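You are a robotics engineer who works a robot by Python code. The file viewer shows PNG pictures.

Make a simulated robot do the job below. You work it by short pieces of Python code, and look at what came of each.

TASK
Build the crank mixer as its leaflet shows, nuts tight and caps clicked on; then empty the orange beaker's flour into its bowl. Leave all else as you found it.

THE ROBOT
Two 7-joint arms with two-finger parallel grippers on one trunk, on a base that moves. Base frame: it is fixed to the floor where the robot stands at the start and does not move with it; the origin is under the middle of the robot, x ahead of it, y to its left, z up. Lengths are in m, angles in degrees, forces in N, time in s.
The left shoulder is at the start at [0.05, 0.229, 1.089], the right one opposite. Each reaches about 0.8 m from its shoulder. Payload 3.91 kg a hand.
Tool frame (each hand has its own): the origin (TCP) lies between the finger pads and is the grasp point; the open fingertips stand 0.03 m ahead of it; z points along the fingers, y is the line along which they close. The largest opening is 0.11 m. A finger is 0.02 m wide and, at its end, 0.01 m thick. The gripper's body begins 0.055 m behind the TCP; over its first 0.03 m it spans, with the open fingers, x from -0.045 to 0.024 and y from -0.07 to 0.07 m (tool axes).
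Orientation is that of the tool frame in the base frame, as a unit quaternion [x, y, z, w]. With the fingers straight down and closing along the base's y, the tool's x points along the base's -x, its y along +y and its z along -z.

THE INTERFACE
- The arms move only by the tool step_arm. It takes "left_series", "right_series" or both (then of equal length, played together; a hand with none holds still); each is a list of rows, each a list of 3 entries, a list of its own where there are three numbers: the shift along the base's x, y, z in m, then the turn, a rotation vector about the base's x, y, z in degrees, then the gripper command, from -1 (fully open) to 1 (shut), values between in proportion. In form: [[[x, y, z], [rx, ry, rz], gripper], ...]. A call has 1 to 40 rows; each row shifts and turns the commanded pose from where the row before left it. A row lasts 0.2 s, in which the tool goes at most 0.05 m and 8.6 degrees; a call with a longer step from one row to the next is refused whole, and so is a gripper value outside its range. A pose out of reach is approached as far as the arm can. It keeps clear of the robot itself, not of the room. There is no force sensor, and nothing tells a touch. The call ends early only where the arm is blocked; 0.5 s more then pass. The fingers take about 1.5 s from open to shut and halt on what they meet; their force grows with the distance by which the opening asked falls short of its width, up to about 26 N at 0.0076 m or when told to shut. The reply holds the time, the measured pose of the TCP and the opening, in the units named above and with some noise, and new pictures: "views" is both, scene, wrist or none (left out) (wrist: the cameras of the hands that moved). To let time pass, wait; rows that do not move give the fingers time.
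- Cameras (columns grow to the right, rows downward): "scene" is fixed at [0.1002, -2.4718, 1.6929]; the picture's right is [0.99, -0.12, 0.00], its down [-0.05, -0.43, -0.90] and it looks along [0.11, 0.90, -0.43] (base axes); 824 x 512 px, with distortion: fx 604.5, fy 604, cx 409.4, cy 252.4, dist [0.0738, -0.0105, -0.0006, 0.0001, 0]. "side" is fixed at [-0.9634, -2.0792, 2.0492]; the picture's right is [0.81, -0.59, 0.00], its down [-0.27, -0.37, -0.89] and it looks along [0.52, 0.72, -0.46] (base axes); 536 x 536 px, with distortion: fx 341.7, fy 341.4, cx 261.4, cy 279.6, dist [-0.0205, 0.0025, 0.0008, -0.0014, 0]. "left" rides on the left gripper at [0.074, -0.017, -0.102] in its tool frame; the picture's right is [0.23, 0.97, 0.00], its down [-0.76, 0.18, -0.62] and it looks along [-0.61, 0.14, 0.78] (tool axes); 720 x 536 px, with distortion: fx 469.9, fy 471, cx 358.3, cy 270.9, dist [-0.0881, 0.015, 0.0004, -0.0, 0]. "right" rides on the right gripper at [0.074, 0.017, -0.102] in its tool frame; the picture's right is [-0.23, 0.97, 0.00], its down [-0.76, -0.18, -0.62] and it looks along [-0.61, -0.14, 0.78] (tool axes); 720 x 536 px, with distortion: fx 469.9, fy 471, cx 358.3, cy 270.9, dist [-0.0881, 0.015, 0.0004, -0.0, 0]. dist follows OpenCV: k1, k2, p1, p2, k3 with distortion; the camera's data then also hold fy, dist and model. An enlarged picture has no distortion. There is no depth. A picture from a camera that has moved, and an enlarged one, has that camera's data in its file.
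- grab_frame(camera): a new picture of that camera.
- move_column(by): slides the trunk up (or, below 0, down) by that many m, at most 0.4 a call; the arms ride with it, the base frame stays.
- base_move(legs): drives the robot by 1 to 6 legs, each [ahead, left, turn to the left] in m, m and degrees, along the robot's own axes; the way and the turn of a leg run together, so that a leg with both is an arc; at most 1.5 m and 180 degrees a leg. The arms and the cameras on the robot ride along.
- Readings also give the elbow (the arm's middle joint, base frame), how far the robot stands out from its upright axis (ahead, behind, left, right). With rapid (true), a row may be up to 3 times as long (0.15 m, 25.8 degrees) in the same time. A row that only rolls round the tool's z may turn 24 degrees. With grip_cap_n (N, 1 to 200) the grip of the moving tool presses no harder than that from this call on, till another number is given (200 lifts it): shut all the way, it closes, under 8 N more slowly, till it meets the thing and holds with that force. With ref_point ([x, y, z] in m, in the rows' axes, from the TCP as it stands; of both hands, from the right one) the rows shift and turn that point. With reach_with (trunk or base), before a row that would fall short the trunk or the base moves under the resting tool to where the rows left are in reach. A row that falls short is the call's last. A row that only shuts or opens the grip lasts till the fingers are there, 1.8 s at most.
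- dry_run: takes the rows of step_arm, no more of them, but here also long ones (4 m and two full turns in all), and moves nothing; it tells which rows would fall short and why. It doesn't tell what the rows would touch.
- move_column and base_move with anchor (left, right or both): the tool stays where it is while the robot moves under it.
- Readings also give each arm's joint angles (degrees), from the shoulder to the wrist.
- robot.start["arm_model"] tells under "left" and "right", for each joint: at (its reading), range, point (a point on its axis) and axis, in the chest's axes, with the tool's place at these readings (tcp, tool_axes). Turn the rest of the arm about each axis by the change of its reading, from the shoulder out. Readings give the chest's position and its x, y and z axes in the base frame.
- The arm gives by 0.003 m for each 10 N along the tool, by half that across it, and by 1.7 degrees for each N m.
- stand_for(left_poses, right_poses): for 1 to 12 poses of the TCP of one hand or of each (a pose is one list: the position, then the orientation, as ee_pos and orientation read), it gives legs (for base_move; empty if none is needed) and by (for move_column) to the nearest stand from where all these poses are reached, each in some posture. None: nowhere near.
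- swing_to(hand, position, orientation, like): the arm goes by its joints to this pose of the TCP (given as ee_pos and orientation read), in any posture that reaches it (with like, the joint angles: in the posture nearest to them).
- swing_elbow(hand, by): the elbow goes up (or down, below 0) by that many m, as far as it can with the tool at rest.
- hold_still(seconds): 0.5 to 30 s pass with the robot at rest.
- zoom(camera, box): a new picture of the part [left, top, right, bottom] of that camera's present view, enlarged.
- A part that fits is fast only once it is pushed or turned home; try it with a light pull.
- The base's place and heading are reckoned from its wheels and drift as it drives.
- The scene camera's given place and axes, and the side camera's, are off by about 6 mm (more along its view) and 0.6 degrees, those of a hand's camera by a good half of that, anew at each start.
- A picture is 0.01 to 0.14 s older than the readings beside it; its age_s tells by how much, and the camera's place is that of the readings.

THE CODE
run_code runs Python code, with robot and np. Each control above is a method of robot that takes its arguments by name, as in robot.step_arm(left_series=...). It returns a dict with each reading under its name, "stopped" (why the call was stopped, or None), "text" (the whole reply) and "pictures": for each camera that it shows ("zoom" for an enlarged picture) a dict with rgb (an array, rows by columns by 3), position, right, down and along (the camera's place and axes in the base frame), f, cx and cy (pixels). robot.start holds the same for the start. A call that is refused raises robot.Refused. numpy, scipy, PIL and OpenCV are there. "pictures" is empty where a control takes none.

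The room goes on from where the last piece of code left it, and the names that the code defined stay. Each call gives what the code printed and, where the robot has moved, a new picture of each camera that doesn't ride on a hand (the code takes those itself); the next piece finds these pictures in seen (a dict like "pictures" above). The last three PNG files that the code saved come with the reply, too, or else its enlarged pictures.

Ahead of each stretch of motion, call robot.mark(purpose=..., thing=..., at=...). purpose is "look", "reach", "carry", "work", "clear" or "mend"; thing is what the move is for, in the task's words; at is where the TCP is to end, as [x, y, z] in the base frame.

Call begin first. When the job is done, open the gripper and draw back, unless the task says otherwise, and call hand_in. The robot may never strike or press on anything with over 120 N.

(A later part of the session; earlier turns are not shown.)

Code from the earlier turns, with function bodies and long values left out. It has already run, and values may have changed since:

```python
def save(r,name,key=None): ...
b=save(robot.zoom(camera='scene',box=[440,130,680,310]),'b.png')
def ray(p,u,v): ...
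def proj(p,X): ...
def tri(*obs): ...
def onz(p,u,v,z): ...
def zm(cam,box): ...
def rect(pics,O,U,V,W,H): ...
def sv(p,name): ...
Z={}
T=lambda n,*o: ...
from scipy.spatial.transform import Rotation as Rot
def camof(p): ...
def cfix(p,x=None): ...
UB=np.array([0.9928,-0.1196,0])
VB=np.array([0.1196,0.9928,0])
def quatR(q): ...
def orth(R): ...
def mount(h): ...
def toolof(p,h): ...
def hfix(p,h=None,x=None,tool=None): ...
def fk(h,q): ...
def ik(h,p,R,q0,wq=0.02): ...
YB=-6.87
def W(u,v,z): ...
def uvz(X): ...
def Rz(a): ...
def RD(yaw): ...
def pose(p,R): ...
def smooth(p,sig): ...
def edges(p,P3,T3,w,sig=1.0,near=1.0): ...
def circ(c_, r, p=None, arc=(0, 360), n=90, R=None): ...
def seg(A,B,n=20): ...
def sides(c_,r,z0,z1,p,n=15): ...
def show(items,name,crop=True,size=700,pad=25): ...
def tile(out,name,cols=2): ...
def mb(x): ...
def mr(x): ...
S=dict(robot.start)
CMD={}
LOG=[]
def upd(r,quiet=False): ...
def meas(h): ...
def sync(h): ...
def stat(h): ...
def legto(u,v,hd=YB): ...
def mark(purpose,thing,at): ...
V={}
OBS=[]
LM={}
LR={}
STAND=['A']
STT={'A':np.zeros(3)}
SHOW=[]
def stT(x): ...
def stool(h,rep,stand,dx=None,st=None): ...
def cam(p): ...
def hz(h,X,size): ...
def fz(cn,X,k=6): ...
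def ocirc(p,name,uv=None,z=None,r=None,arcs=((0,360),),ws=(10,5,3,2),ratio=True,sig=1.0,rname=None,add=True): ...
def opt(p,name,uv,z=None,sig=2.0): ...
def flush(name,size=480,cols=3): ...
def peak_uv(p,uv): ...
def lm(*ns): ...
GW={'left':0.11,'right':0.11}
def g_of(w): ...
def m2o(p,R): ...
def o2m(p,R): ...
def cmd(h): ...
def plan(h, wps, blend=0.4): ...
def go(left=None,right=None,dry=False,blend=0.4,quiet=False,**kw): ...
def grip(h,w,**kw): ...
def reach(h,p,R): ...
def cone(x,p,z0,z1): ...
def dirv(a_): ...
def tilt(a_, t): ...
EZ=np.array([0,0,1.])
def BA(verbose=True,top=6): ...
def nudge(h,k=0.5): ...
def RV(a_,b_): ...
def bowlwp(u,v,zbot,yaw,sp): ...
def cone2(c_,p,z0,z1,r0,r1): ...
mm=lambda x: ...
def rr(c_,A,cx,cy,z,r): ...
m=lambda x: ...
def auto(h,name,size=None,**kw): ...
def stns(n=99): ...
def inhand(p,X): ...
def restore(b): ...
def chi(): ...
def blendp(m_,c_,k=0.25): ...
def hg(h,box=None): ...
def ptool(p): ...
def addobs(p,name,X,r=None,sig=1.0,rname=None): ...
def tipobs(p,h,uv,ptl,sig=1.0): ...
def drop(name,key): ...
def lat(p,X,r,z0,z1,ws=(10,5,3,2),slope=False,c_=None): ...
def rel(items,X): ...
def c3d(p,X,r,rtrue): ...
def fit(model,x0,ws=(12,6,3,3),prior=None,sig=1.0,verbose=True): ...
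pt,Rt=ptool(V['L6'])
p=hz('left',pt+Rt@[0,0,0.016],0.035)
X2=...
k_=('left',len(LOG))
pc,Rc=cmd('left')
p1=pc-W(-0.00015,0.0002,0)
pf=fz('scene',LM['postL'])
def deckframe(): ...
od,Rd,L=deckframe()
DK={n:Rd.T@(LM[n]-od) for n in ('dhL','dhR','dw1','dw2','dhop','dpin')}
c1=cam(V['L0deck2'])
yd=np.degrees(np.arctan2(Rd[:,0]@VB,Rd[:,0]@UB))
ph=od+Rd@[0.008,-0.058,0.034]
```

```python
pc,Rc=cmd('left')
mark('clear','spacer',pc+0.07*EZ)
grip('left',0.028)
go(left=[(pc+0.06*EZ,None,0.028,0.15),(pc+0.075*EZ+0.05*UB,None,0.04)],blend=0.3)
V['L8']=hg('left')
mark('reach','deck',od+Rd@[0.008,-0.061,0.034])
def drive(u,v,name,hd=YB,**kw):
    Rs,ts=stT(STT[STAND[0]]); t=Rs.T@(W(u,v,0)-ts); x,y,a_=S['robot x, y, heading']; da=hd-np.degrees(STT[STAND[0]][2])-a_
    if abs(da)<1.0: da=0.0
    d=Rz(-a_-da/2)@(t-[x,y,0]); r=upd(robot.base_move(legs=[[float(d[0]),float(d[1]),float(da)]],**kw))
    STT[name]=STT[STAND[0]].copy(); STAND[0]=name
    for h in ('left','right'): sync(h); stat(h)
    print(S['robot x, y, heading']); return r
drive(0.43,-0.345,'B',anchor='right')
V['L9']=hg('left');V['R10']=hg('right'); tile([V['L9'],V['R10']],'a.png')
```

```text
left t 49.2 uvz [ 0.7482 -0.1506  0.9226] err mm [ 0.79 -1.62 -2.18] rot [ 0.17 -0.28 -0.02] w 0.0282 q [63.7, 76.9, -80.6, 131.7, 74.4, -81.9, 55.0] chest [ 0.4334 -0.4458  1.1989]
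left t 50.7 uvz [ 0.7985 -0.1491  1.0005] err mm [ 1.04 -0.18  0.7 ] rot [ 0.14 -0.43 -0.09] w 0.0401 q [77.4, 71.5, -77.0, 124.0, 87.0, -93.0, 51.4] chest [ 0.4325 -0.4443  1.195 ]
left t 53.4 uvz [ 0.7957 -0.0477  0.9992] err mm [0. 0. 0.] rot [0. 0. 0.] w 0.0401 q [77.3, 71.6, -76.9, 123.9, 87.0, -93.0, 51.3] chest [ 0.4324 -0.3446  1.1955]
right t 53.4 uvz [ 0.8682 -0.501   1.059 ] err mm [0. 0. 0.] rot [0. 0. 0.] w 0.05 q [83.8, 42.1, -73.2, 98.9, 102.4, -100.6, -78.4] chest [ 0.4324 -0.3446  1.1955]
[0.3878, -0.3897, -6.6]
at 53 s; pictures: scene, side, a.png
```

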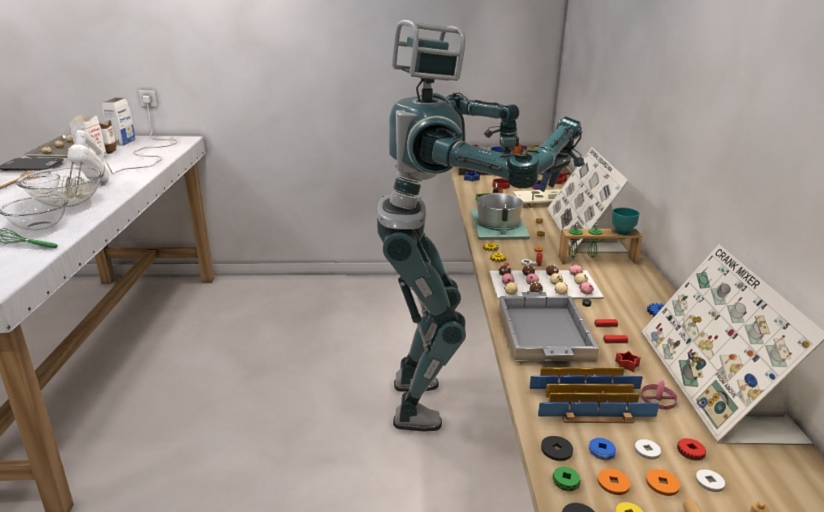

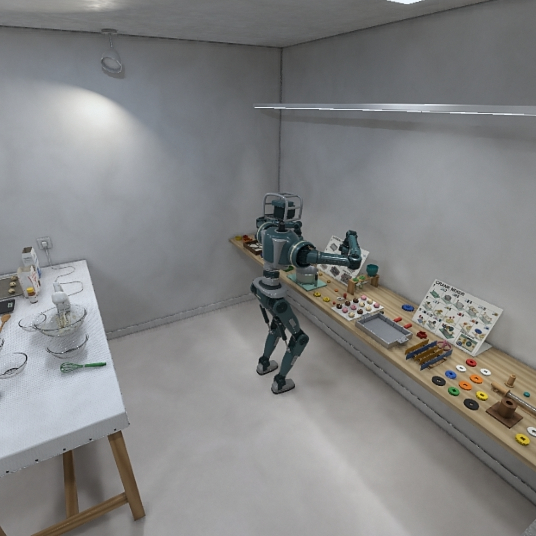

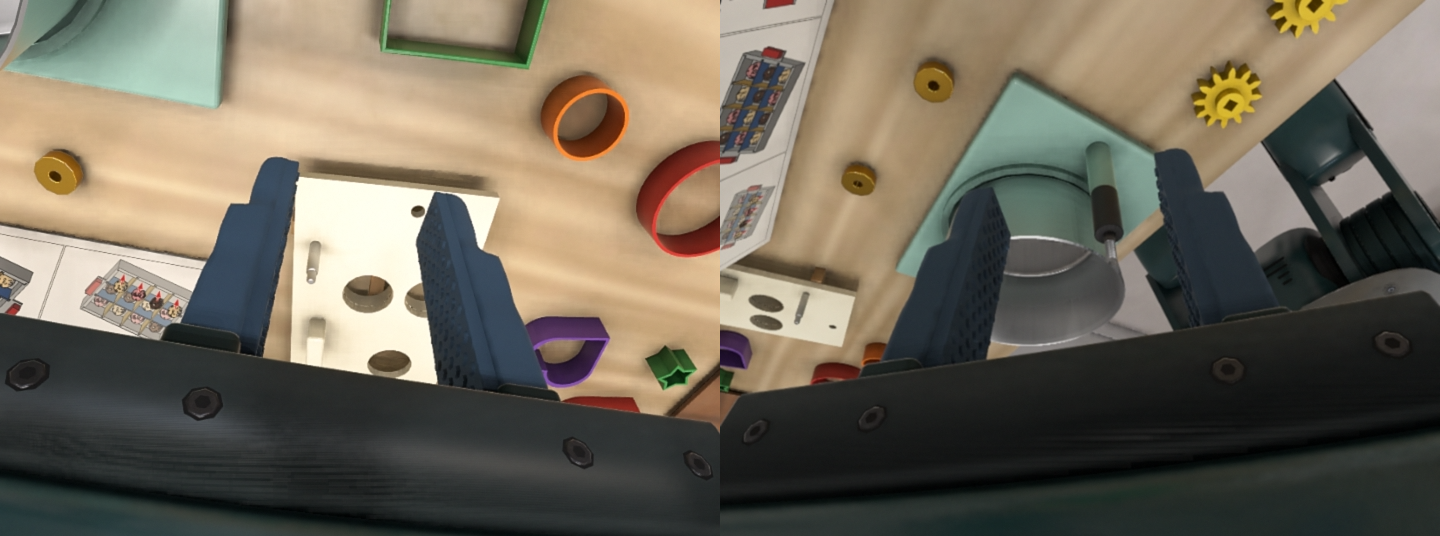

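```python
NK={'left':1,'right':1}
def sync(h): CMD[h]=meas(h); NK[h]=1
def go(left=None,right=None,dry=False,blend=0.4,quiet=False,free=True,**kw):
    pl={h:plan(h,w,blend) for h,w in (('left',left),('right',right)) if w}; n=max(len(p[0]) for p in pl.values())
    ser={h+'_series':p[0]+[[[0,0,0],[0,0,0],g_of(p[1][2])]]*(n-len(p[0])) for h,p in pl.items()}
    if dry: print(n,'rows:',robot.dry_run(**{k:v[:40] for k,v in ser.items()})['text']); return
    for i in range(0,n,40):
        r=upd(robot.step_arm(**{k:v[i:i+40] for k,v in ser.items()},**kw))
        if r['stopped']: break
    for h,p in pl.items():
        CMD[h]=p[1][:2]; GW[h]=p[1][2]
        if r['stopped']: print(r['text']); stat(h); sync(h); continue
        if not quiet: stat(h)
        if free and np.linalg.norm(meas(h)[0]-CMD[h][0])<0.0045: NK[h]+=1; nudge(h,max(1/NK[h],0.12))
    return r
def stat(h):
    p,R=o2m(*meas(h)); pc,Rc=cmd(h)
    print(h,'t',S['t'],'uvz',uvz(p),'err mm',np.round(uvz(p-pc)*1000,1),'rot',np.round(uvz(np.degrees(Rot.from_matrix(R@Rc.T).as_rotvec())),2),'w',S[h+'_grip_width'],'q',[round(v) for v in S[h+'_joint angles']],'cz',S['chest position'][2])
for n in ('dw1','dhop','dhL'): auto('left',n,ws=(20,10,5,3,2))
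auto('right','g1',ws=(20,10,5,3,2))
for n in ('dw1','dw2'): auto('right',n,ws=(14,8,4,2),ratio=False,sig=1.5)
flush('a.png',360,3)
V['L9n']=hz('left',LM['nut1'],.03);V['R10n1']=hz('right',LM['nut1'],.03);V['R10n2']=hz('right',LM['nut2'],.03);V['R10p']=hz('right',LM['postR'],.03)
tile([V[k] for k in ('L9n','R10n1','R10n2','R10p')],'b.png')
```

```text
dw1 uvz [ 0.9555 -0.0034  0.8271] r 0.01940 med 0.45 n 90
dhop uvz [1.0314 0.0351 0.8271] r 0.01940 med 0.35 n 86
dhL uvz [0.8752 0.0112 0.8271] r 0.00483 med 0.16 n 90
g1 uvz [ 0.6893 -0.4831  0.82  ] r 0.01101 med 0.07 n 90
dw1 uvz [ 0.9572 -0.0031  0.8271] r 0.01943 med 0.20 n 90
dw2 uvz [0.9517 0.0451 0.8271] r 0.01944 med 0.20 n 90
at 53 s; pictures: a.png, b.png
```

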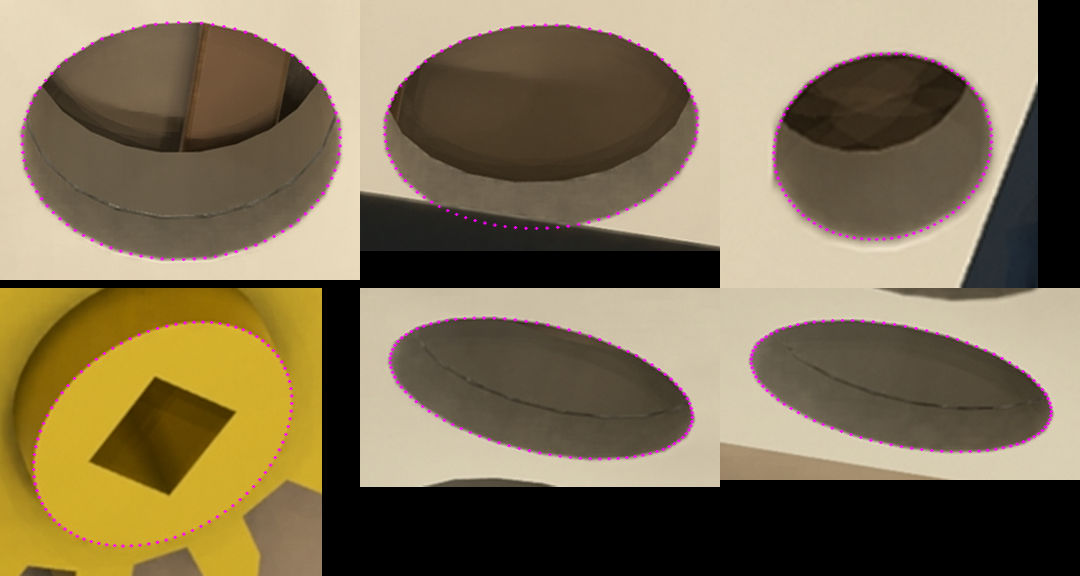

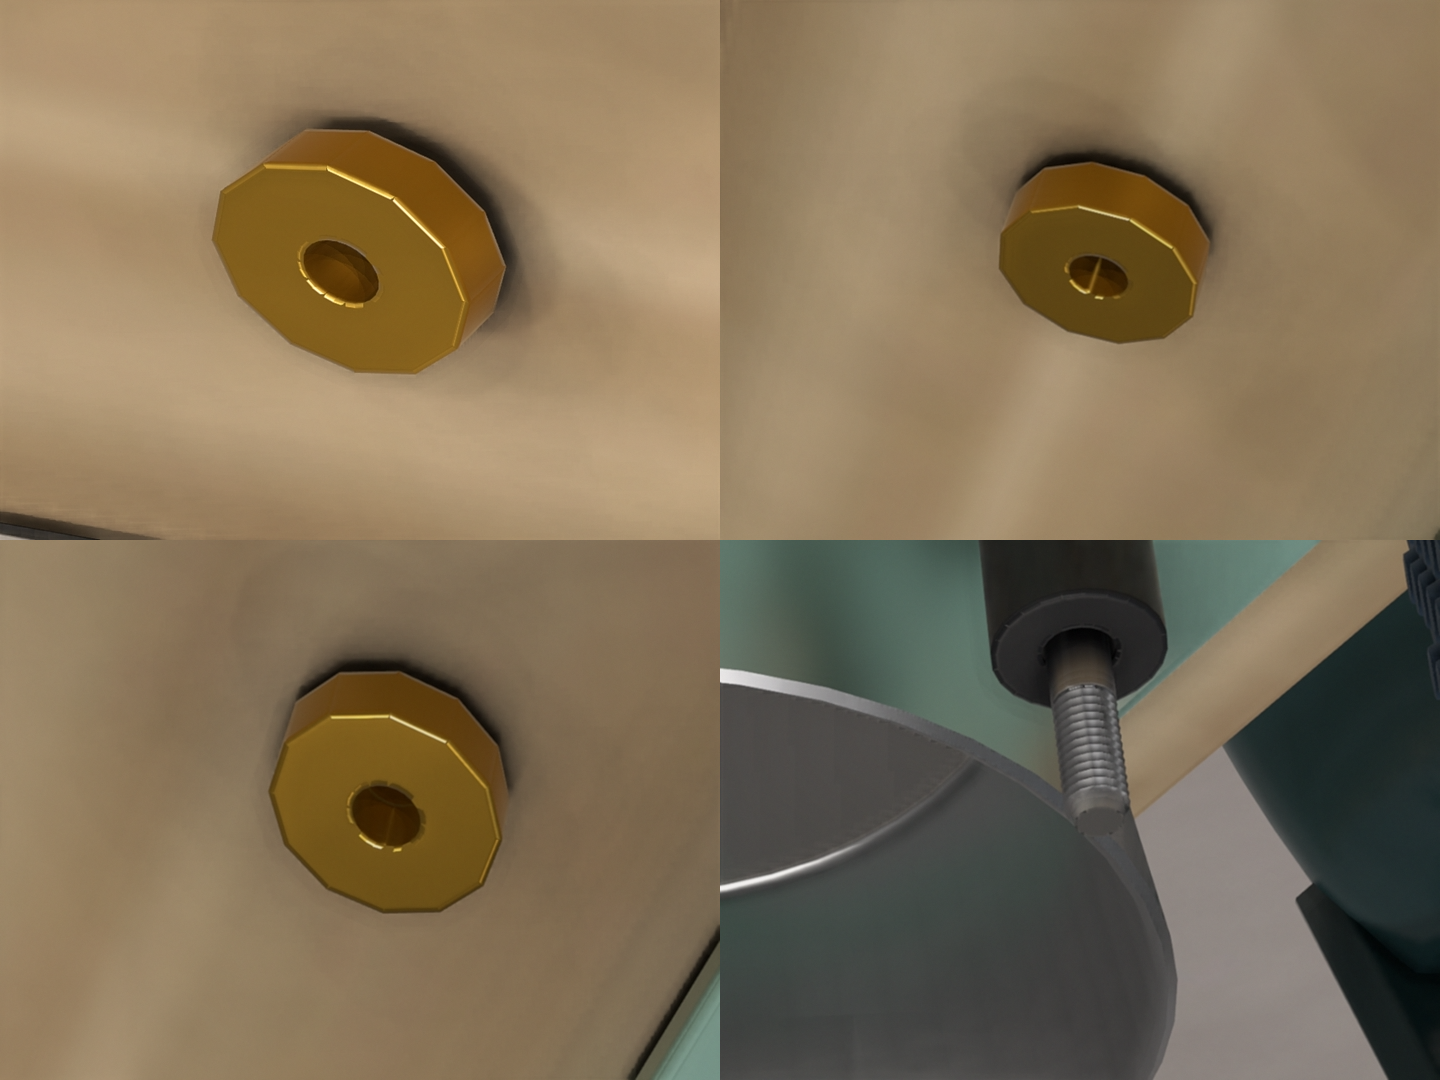

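```python
opt(V['L9n'],'nut1',(340,272));opt(V['R10n1'],'nut1',(378,276));opt(V['R10n2'],'nut2',(386,276));opt(V['R10p'],'postR',(380,278))
BA(2); print(STT); stns(2)
Z['b0']=b
for n,o in (('TL',(('b0',503,50),('d2',376,32))),('BL',(('s2',553,147),('d2',277,226))),('TR',(('b0',604,146),('d3',267,14))),('BR',(('s3',180,345),('d2',470,335)))):
    X,e=tri(*[(cam(Z[k]),u,v) for k,u,v in o]); print(n,uvz(X),e)
print(uvz(onz(cam(V['L1f']),310,251,0.803)))
for uv in ((265,202),(235,352)): 
    o,dd=ray(cam(V['L0']),*uv); print([uvz(o+dd*(z-o[2])/dd[2]) for z in (0.803,0.9,0.95)])
```

```text
worst [(0.9, (('side', 0), 'postR')), (0.8, ('stn', ('right', 9))), (0.8, ('stn', ('right', 2))), (0.8, (('right', 2), 'sp2')), (0.7, ('stn', ('right', 7))), (0.7, (('right', 3), 'tip'))]
left [-5.41  1.72 -4.18 -0.92 -1.81  4.34] sd [1.6  1.53 1.29 0.35 0.28 0.47]
right [-1.41  1.08 -4.14 -1.04  0.65 -0.73] sd [1.54 1.23 1.16 0.4  0.23 0.48]
{'A': array([0., 0., 0.]), 'B': array([ 0.0002, -0.0017,  0.0031])}
('left', 24) [ 0.007 -0.02  -0.088] [-0.04 -0.26  0.25]
('right', 24) [-0.016 -0.022  0.071] [ 0.04  0.26 -0.33]
TL [ 1.1221 -0.0958  1.0633] [0.0, 0.0]
BL [ 0.9713 -0.1008  0.8025] [0.0013, 0.0013]
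TR [ 1.1268 -0.5161  1.0631] [0.0021, 0.0021]
BR [ 0.9922 -0.4791  0.7906] [0.0078, 0.0078]
[ 0.9724 -0.097   0.803 ]
[array([ 0.9725, -0.0976,  0.803 ]), array([ 0.9117, -0.0895,  0.9   ]), array([ 0.8803, -0.0853,  0.95  ])]
[array([ 1.2191, -0.1108,  0.803 ]), array([ 1.1025, -0.0997,  0.9   ]), array([ 1.0424, -0.0939,  0.95  ])]
at 53 s; pictures: none, as the robot has not moved
```

```python
od,Rd,L=deckframe(); yd=np.degrees(np.arctan2(Rd[:,0]@VB,Rd[:,0]@UB))
Rg=tilt(yd,4)@RD(yd); pg=od+Rd@[0.001,-0.061,0.005]-0.03*Rg[:,2]; print(uvz(pg))
ydp=np.degrees(np.arctan2((LM['postR']-LM['postL'])@VB,(LM['postR']-LM['postL'])@UB)); print(ydp)
reach('left',W(0.688,-0.267,0.99),Rz(ydp-yd)@Rg)
mark('reach','deck',pg)
go(left=[(pg+0.085*EZ-0.03*UB,Rg,0.034),(pg+0.04*EZ,Rg,0.034,0.12)])
V['L10']=hg('left'); V['L10h']=hz('left',od+Rd@[0.008,-0.061,0.012],0.05); tile([V['L10'],V['L10h']],'b.png')
for n in ('dw1','dw2'): auto('left',n,ws=(20,10,5,3,2))
flush('a.png',360,3)
```

```text
[ 0.9999 -0.0345  0.8619]
-89.57768442314372
left [ 79.  33. -84. 140.  83. -93.  15.] err 0.0 wrist dist 0.249
left t 55.5 uvz [ 1.0008 -0.0338  0.9029] err mm [1.  0.6 1. ] rot [ 0.04 -0.1  -0.3 ] w 0.0341 q [73, 42, -80, 70, 76, -81, 34] cz 1.1957
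dw1 uvz [ 0.9572 -0.0025  0.8269] r 0.01945 med 0.50 n 79
dw2 uvz [0.9513 0.0455 0.827 ] r 0.01948 med 0.45 n 90
at 56 s; pictures: scene, side, b.png, a.png
```

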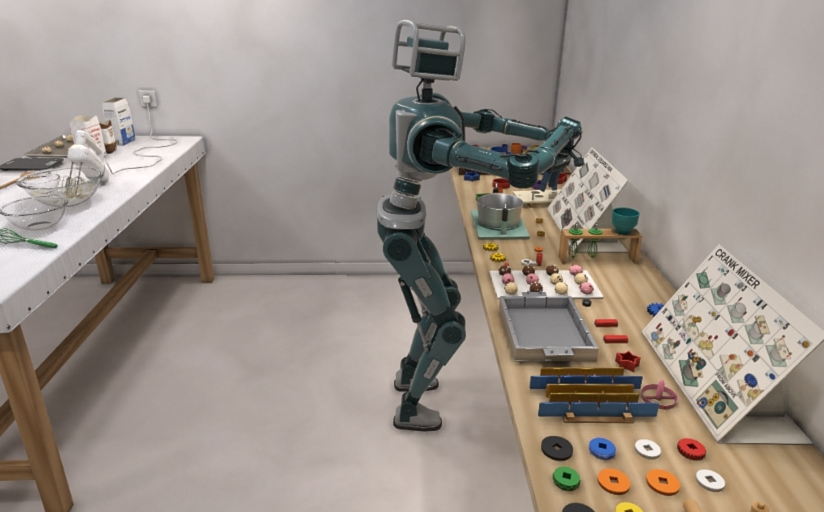

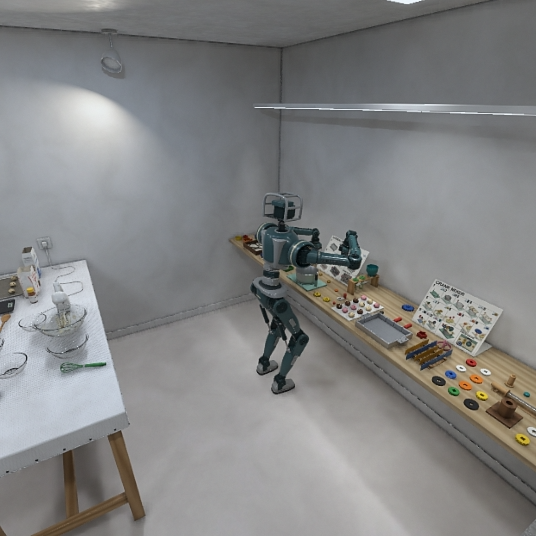

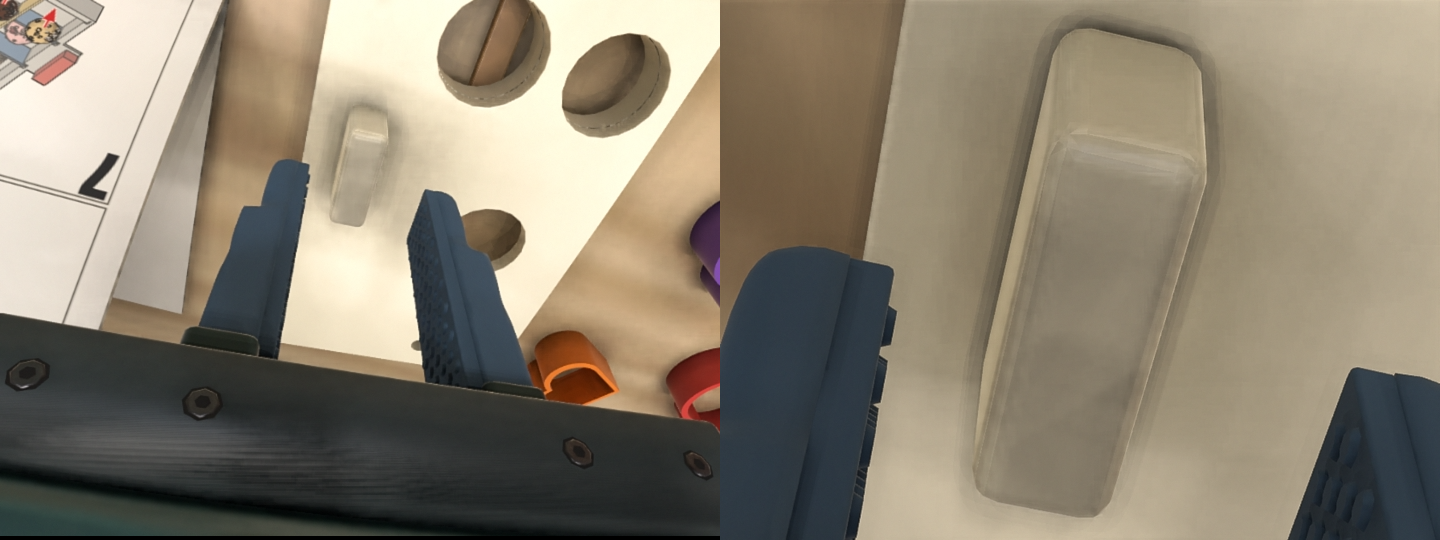

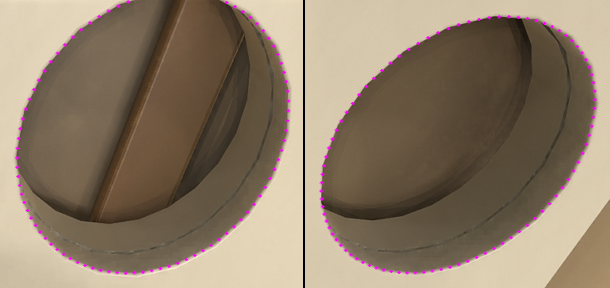

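```python
BA(1); od,Rd,L=deckframe(); DK={n:Rd.T@(LM[n]-od) for n in ('dhL','dhR','dw1','dw2','dhop','dpin')}
c1=cam(V['L10h']); print([Rd.T@(onz(c1,u,v,od[2]+0.021)-od)*1000 for u,v in ((325,180),(484,190),(392,500),(256,470))])
yd=np.degrees(np.arctan2(Rd[:,0]@VB,Rd[:,0]@UB)); Rg=tilt(yd,4)@RD(yd); pg=od+Rd@[0.001,-0.061,0.005]-0.03*Rg[:,2]
go(left=[(pg,Rg,0.028,0.07)]); 
grip('left',0.0)
V['L11']=hg('left')
mark('carry','deck',W(0.688,-0.267,0.955))
go(left=[(pg+0.02*EZ,None,None,0.06),(pg+0.08*EZ-0.04*UB,None,None,0.15)],free=False)
V['L12']=hg('left'); pf=fz('scene',od+0.08*EZ-0.04*UB); tile([V['L11'],V['L12'],pf],'a.png')
```

```text
worst [(0.9, (('side', 0), 'postR')), (0.8, ('stn', ('right', 2))), (0.8, (('right', 2), 'sp2')), (0.8, ('stn', ('right', 9))), (0.7, ('stn', ('right', 7))), (0.7, (('right', 3), 'tip'))]
[array([ -5.8097, -67.4765,  21.    ]), array([ -8.0993, -54.0022,  21.    ]), array([ 25.9615, -53.9101,  21.    ]), array([ 25.5866, -67.5496,  21.    ])]
left t 56.9 uvz [ 1.0001 -0.035   0.8612] err mm [ 0.1 -0.6 -0.6] rot [ 0.01 -0.09 -0.18] w 0.0289 q [69, 40, -80, 66, 75, -76, 33] cz 1.1957
left t 57.7 uvz [ 1.0009 -0.0353  0.8619] err mm [ 0.9 -0.7  0.4] rot [ 0.13 -0.15  0.29] w 0.0137 q [69, 40, -80, 66, 74, -76, 33] cz 1.1957
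left t 59.5 uvz [ 0.9609 -0.0357  0.9406] err mm [ 0.9 -1.4 -1.2] rot [-0.07 -0.15  0.33] w 0.0137 q [74, 50, -79, 85, 78, -85, 41] cz 1.1964
at 59 s; pictures: scene, side, a.png
```

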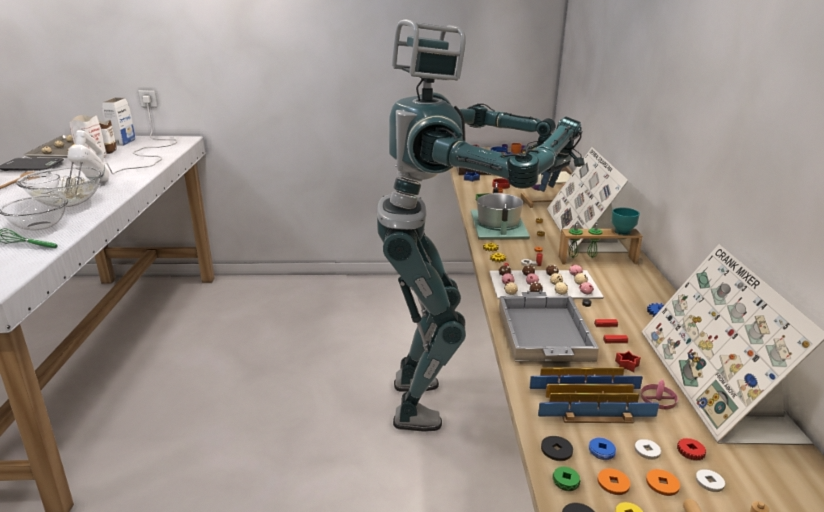

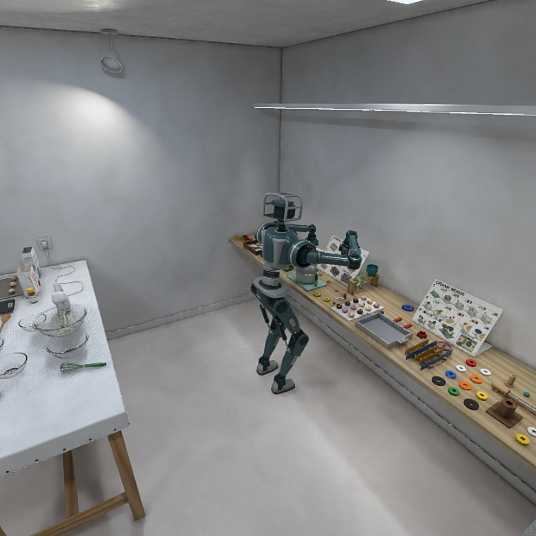

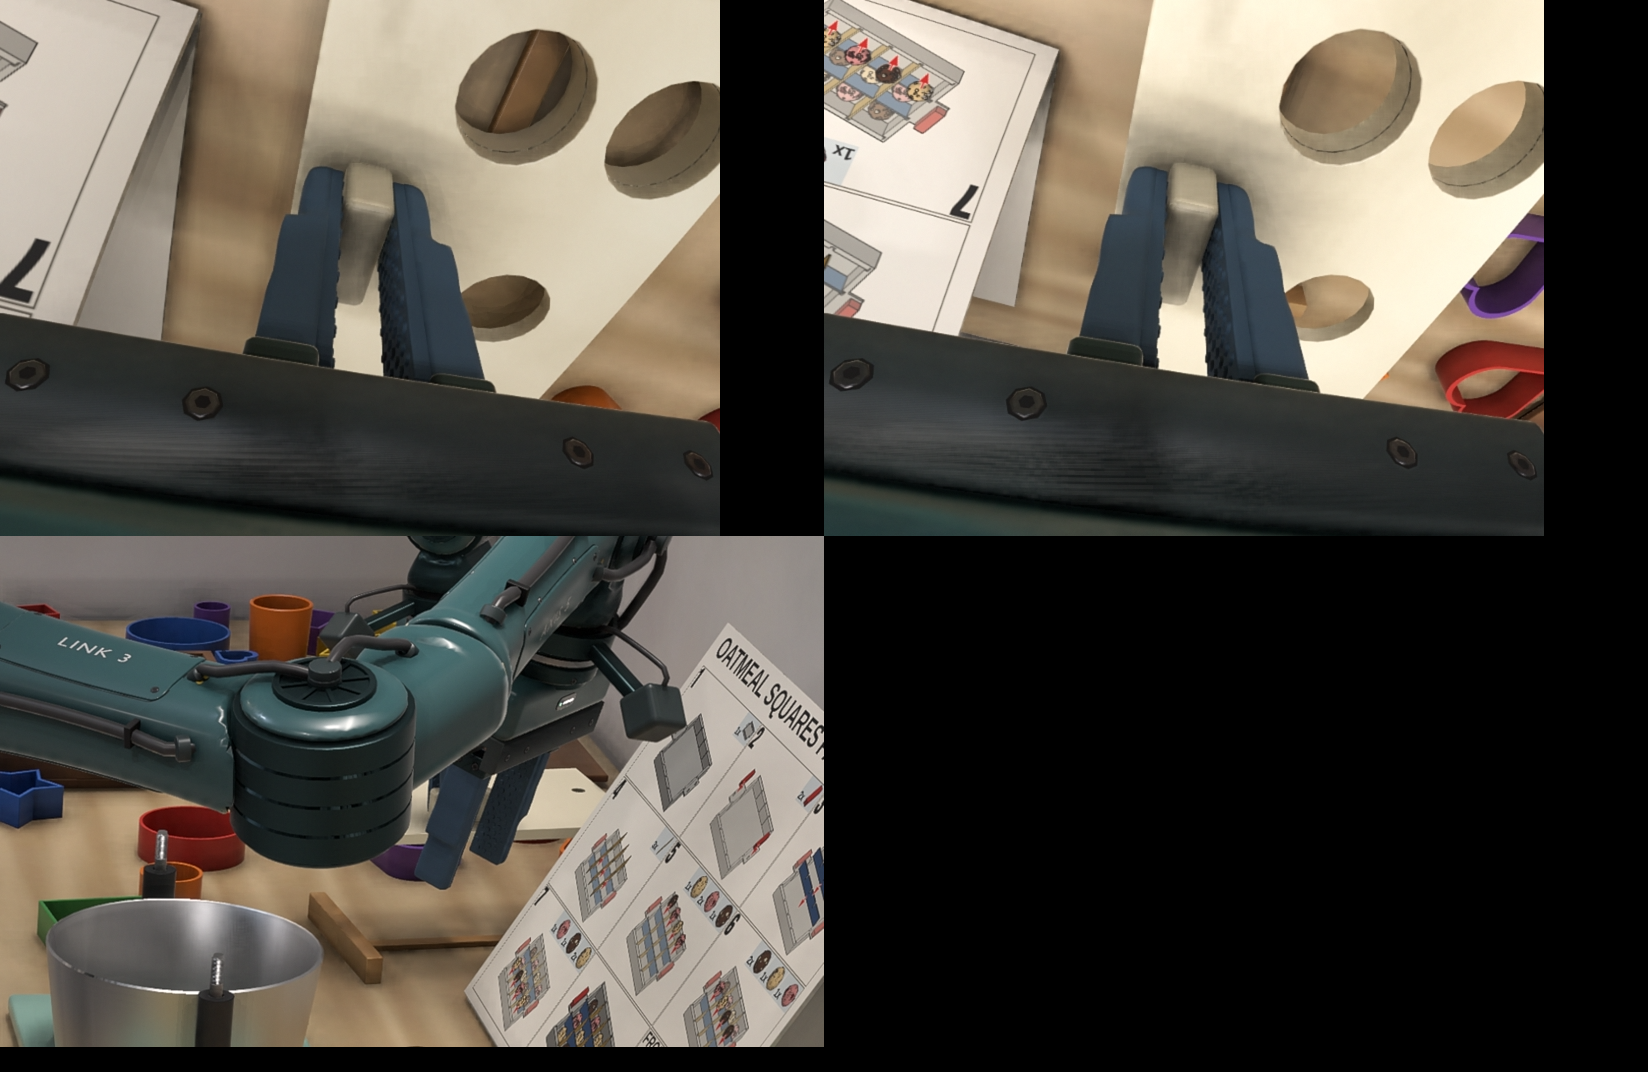

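```python
RH=LR['dw1']
def deckmodel(c_,o,R):
    f=lambda n:o+R@DK[n]; P=lambda a_,b_:o+R@[a_,b_,0]
    return [(c_[0],circ(f('dw1'),RH,c_[0],(0,360),60,R)),(c_[1],circ(f('dw2'),RH,c_[1],(0,360),60,R)),(c_[2],circ(f('dhop'),RH,c_[2],(20,200),40,R)),
            (c_[3],seg(P(-0.055,-0.0817),P(-0.012,-0.0817),20)),(c_[2],seg(P(0.02,0.052),P(0.06,0.052),20))]
def deckfit(o0,R0):
    ps_=[hg('left',[440,20,640,170]),hg('left',[560,70,720,210]),hg('left',[450,250,660,406]),hg('left',[240,0,440,150])]; c_=[cam(p) for p in ps_]
    m=lambda x:deckmodel(c_,o0+x[:3],Rot.from_rotvec(x[3:]).as_matrix()@R0)
    x=fit(m,np.zeros(6),ws=(12,6,3,2)); SHOW.extend(m(x)); o,R=o0+x[:3],Rot.from_rotvec(x[3:]).as_matrix()@R0
    pt,Rt=ptool(ps_[0]); return o,R,Rt.T@(o-pt),Rt.T@R
o,R,oT,RT=deckfit(od+0.08*EZ-0.04*UB,Rd); flush('a.png',450,2)
print(uvz(o),uvz(np.degrees(Rot.from_matrix(R@Rd.T).as_rotvec())),oT)
om=(LM['postL']+LM['postR'])/2; ydp=np.degrees(np.arctan2((LM['postR']-LM['postL'])@VB,(LM['postR']-LM['postL'])@UB)); print(uvz(om),ydp)
def deckwp(o,yaw,sp=0.2,om_=35):
    Rt=Rz(yaw+YB)@RT.T; return (o-Rt@oT,Rt,None,sp,om_)
wl=[deckwp(W(0.87,-0.02,0.975),-15),deckwp(W(0.775,-0.22,0.98),-75),deckwp(np.r_[om[:2],0.975],ydp,0.12),deckwp(np.r_[om[:2],0.953],ydp,0.06)]
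go(left=wl,dry=True)
```

```text
fit med px 0.54 inl 0.78 n 154
[0.9536 0.0256 0.9078] [ 0.0349  0.3087 -0.0279] [0.0016 0.0607 0.0337]
[ 0.7491 -0.2667  0.9371] -89.57691092011254
18 rows: every row is in reach
at 59 s; pictures: scene, side, a.png
```

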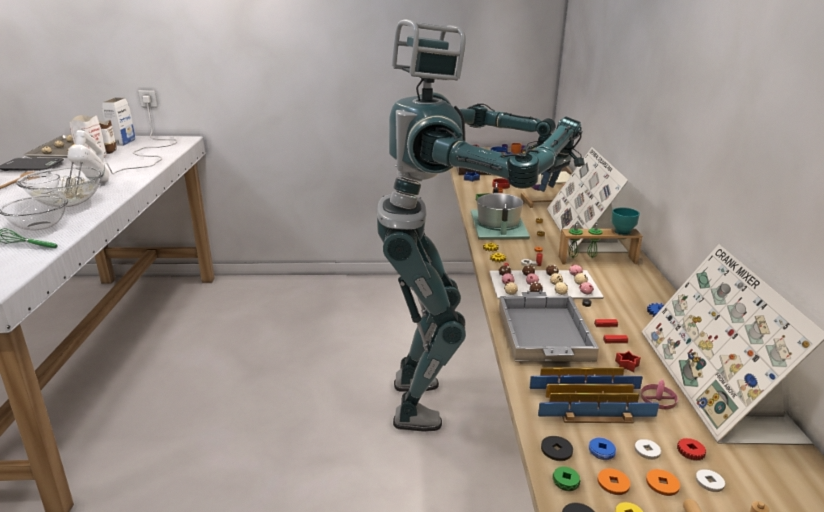

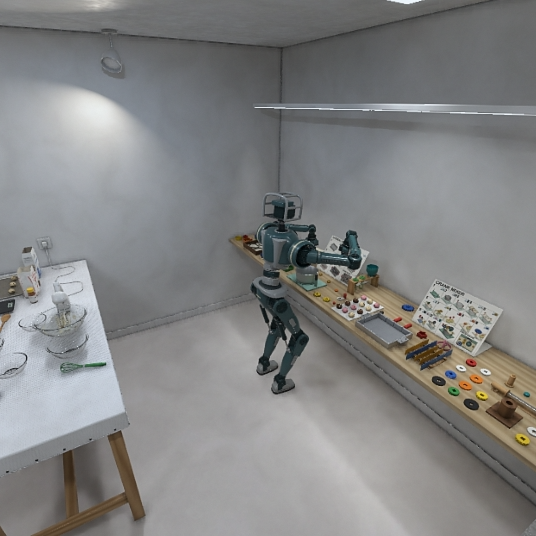

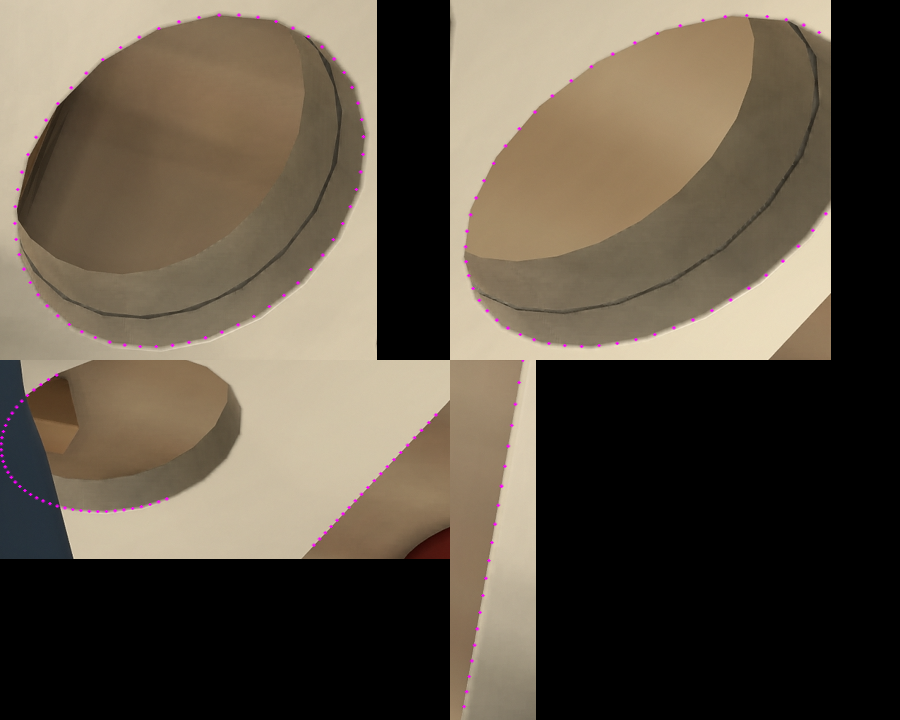

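```python
def deckmodel(c_,o,R):
    f=lambda n:o+R@DK[n]; P=lambda a_,b_:o+R@[a_,b_,0]
    return [(c_[0],circ(f('dw1'),RH,c_[0],(0,360),60,R)),(c_[1],circ(f('dw2'),RH,c_[1],(0,360),60,R)),(c_[2],circ(f('dhop'),RH,c_[2],(160,375),40,R)),
            (c_[3],seg(P(-0.055,-0.0817),P(-0.012,-0.0817),20)),(c_[2],seg(P(0.02,0.052),P(0.06,0.052),20))]
o,R,oT,RT=deckfit(o,R); SHOW.clear(); print(uvz(o),uvz(np.degrees(Rot.from_matrix(R@Rd.T).as_rotvec())),oT)
wl=[deckwp(W(0.87,-0.02,0.975),-15),deckwp(W(0.775,-0.22,0.98),-75),deckwp(np.r_[om[:2],0.975],ydp,0.12),deckwp(np.r_[om[:2],0.953],ydp,0.06)]
go(left=wl)
V['L13']=hg('left'); V['R11']=hg('right'); V['R11p']=hz('right',LM['postR']+0.005*EZ,0.06); pf=fz('scene',om); tile([V['L13'],V['R11'],V['R11p'],pf],'a.png')
```

```text
fit med px 0.46 inl 0.74 n 176
[0.9536 0.0256 0.9077] [0.0376 0.3462 0.0083] [0.0017 0.0607 0.0337]
left t 63.3 uvz [ 0.6869 -0.2662  0.9873] err mm [-1.5 -0.   0.5] rot [-0.12  0.04  0.09] w 0.0137 q [77, 34, -84, 139, 82, -93, 14] cz 1.1959
at 63 s; pictures: scene, side, a.png
```

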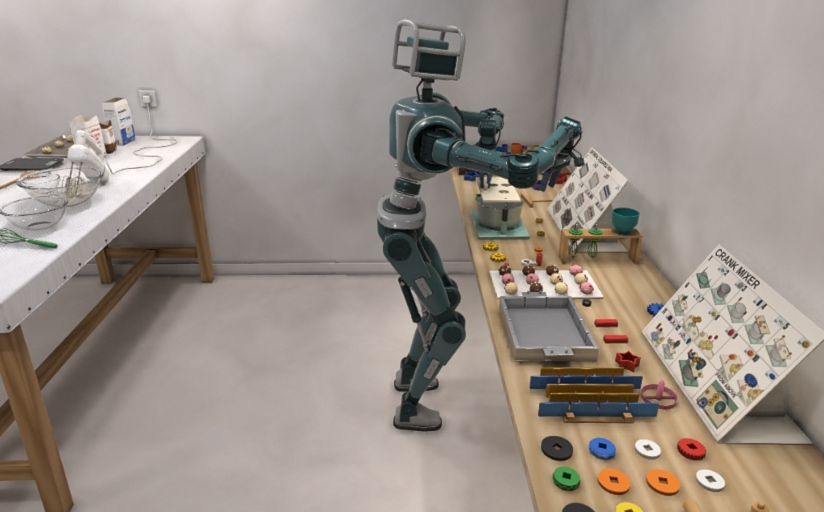

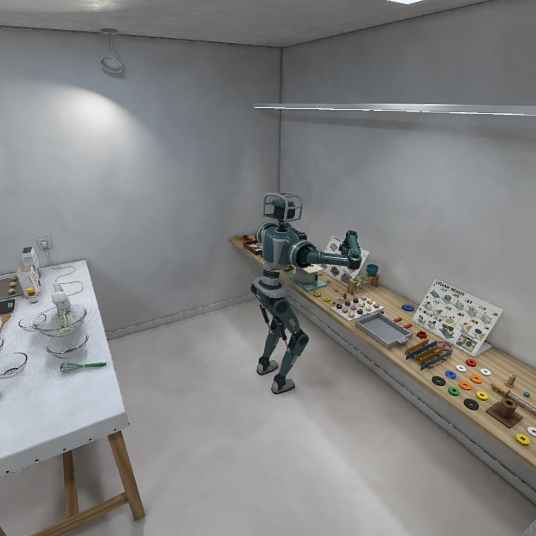

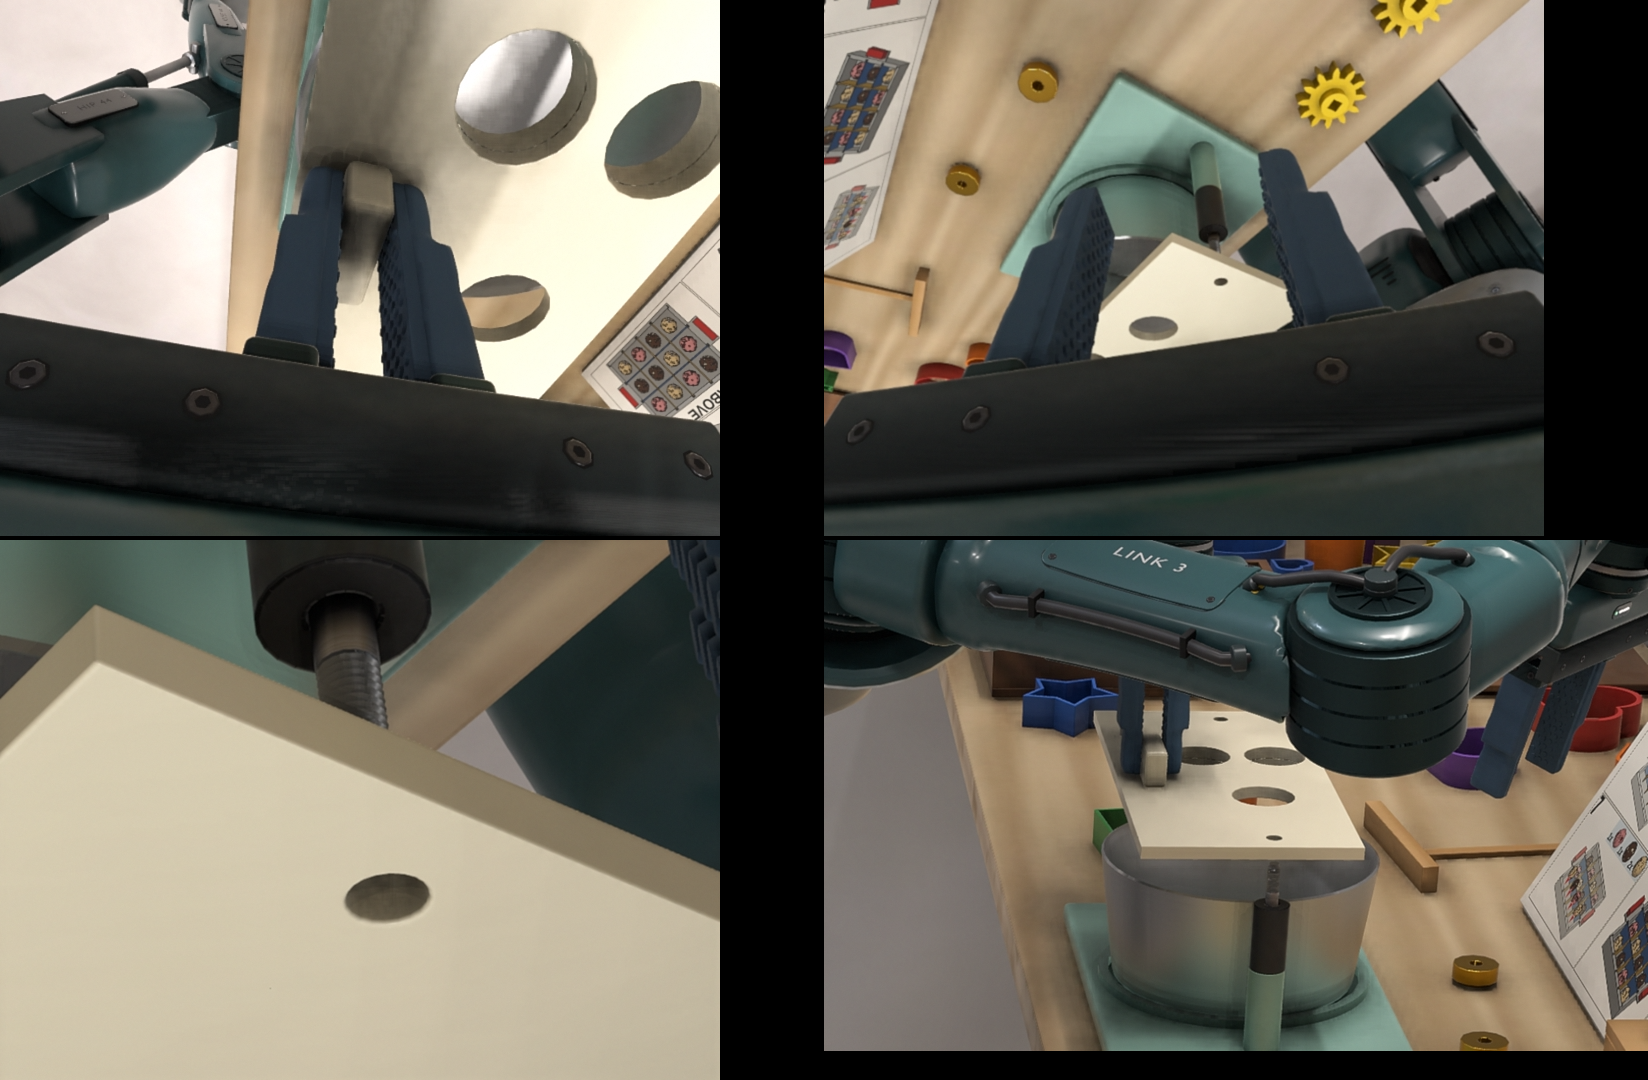

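```python
def circlat(p,X,r,c_=None,ws=(6,4,3,2)):
    c_=c_ or cam(p); m=lambda x:[(c_,circ([x[0],x[1],X[2]],x[2],c_,(0,360),60))]
    x=fit(m,[X[0],X[1],r],ws=ws,verbose=False); SHOW.extend(m(x)); Y=np.r_[x[:2],X[2]]
    d=(np.asarray(X)-c_['position'])[:2]; d/=np.linalg.norm(d); n=np.array([-d[1],d[0],0]); return (Y-X)@n,n,Y,x[2]
o,R,oT2,RT2=deckfit(np.r_[om[:2],0.953],Rz(ydp+YB)); SHOW.clear(); print(uvz(o),uvz(np.degrees(Rot.from_matrix(R@Rz(ydp+YB).T).as_rotvec())),oT2)
for nm,h_ in (('postL','dhL'),('postR','dhR')): print(nm,'by left cam',uvz(o+R@DK[h_]-LM[nm])*1000)
for nm in ('postL','postR'):
    s_,n,Y,r_=circlat(pf,np.r_[LM[nm][:2],0.953],0.0046); print(nm,'scene hole',s_*1e3,uvz(n),uvz(Y-LM[nm])*1e3,r_)
print('rod L start',lat(Z['s1'],LM['postL'],.004,.88,.915,(4,3,2))[0]*1e3,'rod R start',lat(Z['s2'],LM['postR'],.004,.88,.915,(4,3,2))[0]*1e3,'sleeve R start',lat(Z['s2'],LM['postR'],.011,.825,.865,(4,3,2))[0]*1e3,'now',lat(pf,LM['postR'],.011,.825,.865,(4,3,2))[0]*1e3)
s_,n,Y,r_=circlat(V['R11p'],np.r_[LM['postR'][:2],0.953],0.0048,ws=(14,6,3,2)); print('right cam hole',s_*1e3,uvz(n),uvz(Y-LM['postR'])*1e3,r_)
print('right cam rod',lat(V['R11p'],LM['postR'],.004,.912,.919)[0]*1e3, 'post',lat(hz('right',LM['shR']-0.01*EZ,0.06),LM['postR'],.011,.84,.866)[0]*1e3)
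flush('a.png',400,3)
```

```text
fit med px 0.48 inl 0.74 n 178
[ 0.7483 -0.2666  0.9533] [-0.0874  0.0995  0.0099] [0.0017 0.0606 0.0336]
postL by left cam [-0.774   0.422  16.0702]
postR by left cam [-0.7303 -0.3654 16.3748]
postL scene hole -0.541991676420392 [-0.9885  0.1513  0.    ] [ 0.0728 -3.1067 15.9056] 0.004283189488680902
postR scene hole 0.5769652406757507 [-0.9856  0.1689  0.    ] [-0.1623  2.4682 15.8974] 0.0043799694710377314
rod L start 0.13126352673254546 rod R start -0.6103481337310308 sleeve R start -0.5382558864578322 now -0.5015658444759115
right cam hole 1.1745712008261249 [-0.73   -0.6834  0.    ] [-2.1882  0.6187 15.8974] 0.004797467028551206
right cam rod 0.07283732763032189 post 0.08606898026001684
at 63 s; pictures: a.png
```

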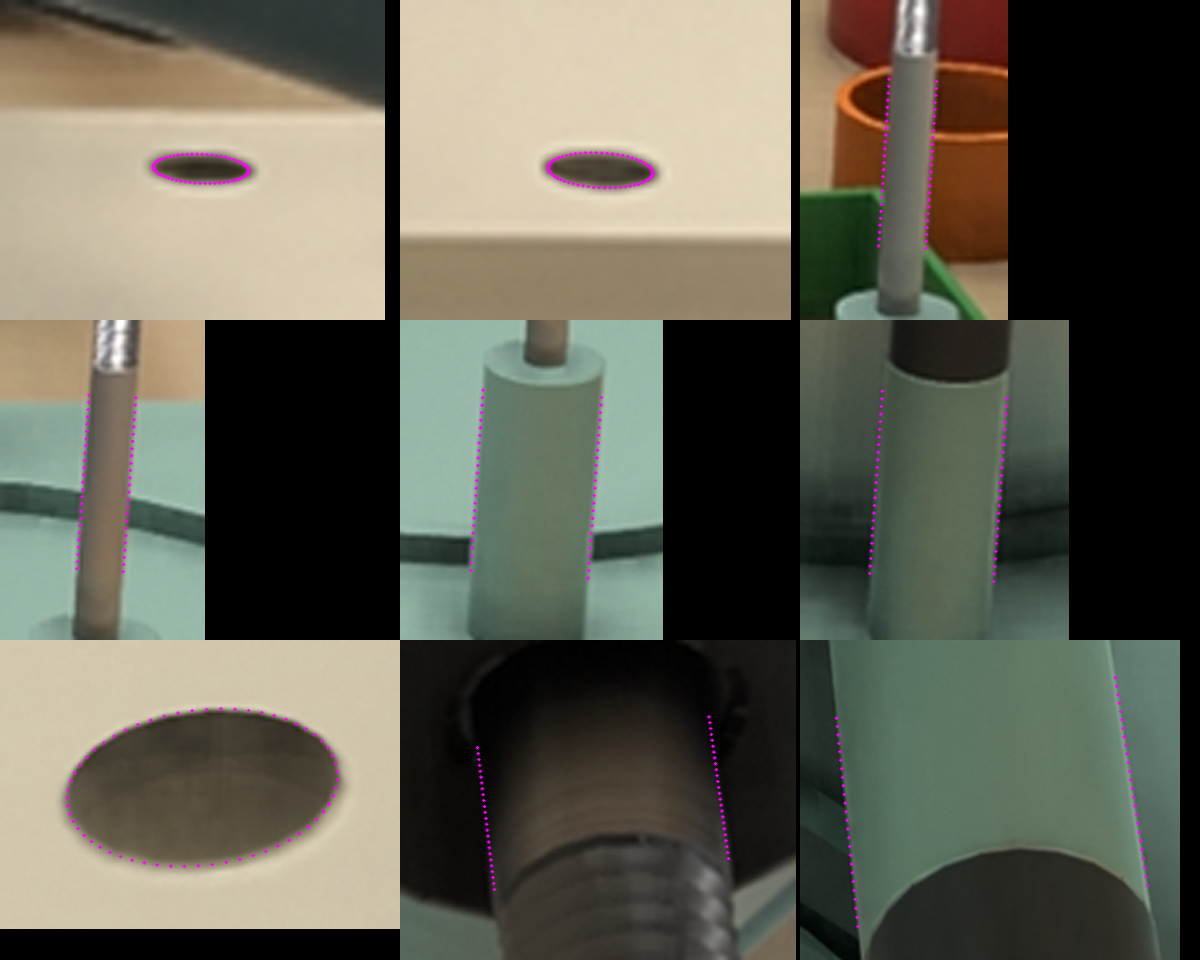

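```python
pc,Rc=cmd('left'); dR=Rot.from_rotvec(np.radians(W(0.4,0,0.46))).as_matrix(); oc_=np.r_[om[:2],0.953]
p1=oc_+dR@(pc-oc_)+W(0.00025,0.0002,0); R1=dR@Rc
go(left=[(p1-0.004*EZ,R1,None,0.015),(p1-0.016*EZ,None,None,0.025),(p1-0.030*EZ,None,None,0.04),(p1-0.0352*EZ,None,None,0.02)],blend=0.3,free=False)
V['R12p']=hz('right',LM['postR']-0.015*EZ,0.06); pf=fz('scene',om); tile([V['R12p'],pf],'a.png')
```

```text
left t 65.2 uvz [ 0.6874 -0.2682  0.9526] err mm [-0.9 -1.5  0.8] rot [-0.04 -0.57  0.13] w 0.0137 q [74, 33, -88, 138, 74, -92, 15] cz 1.196
at 65 s; pictures: scene, side, a.png
```

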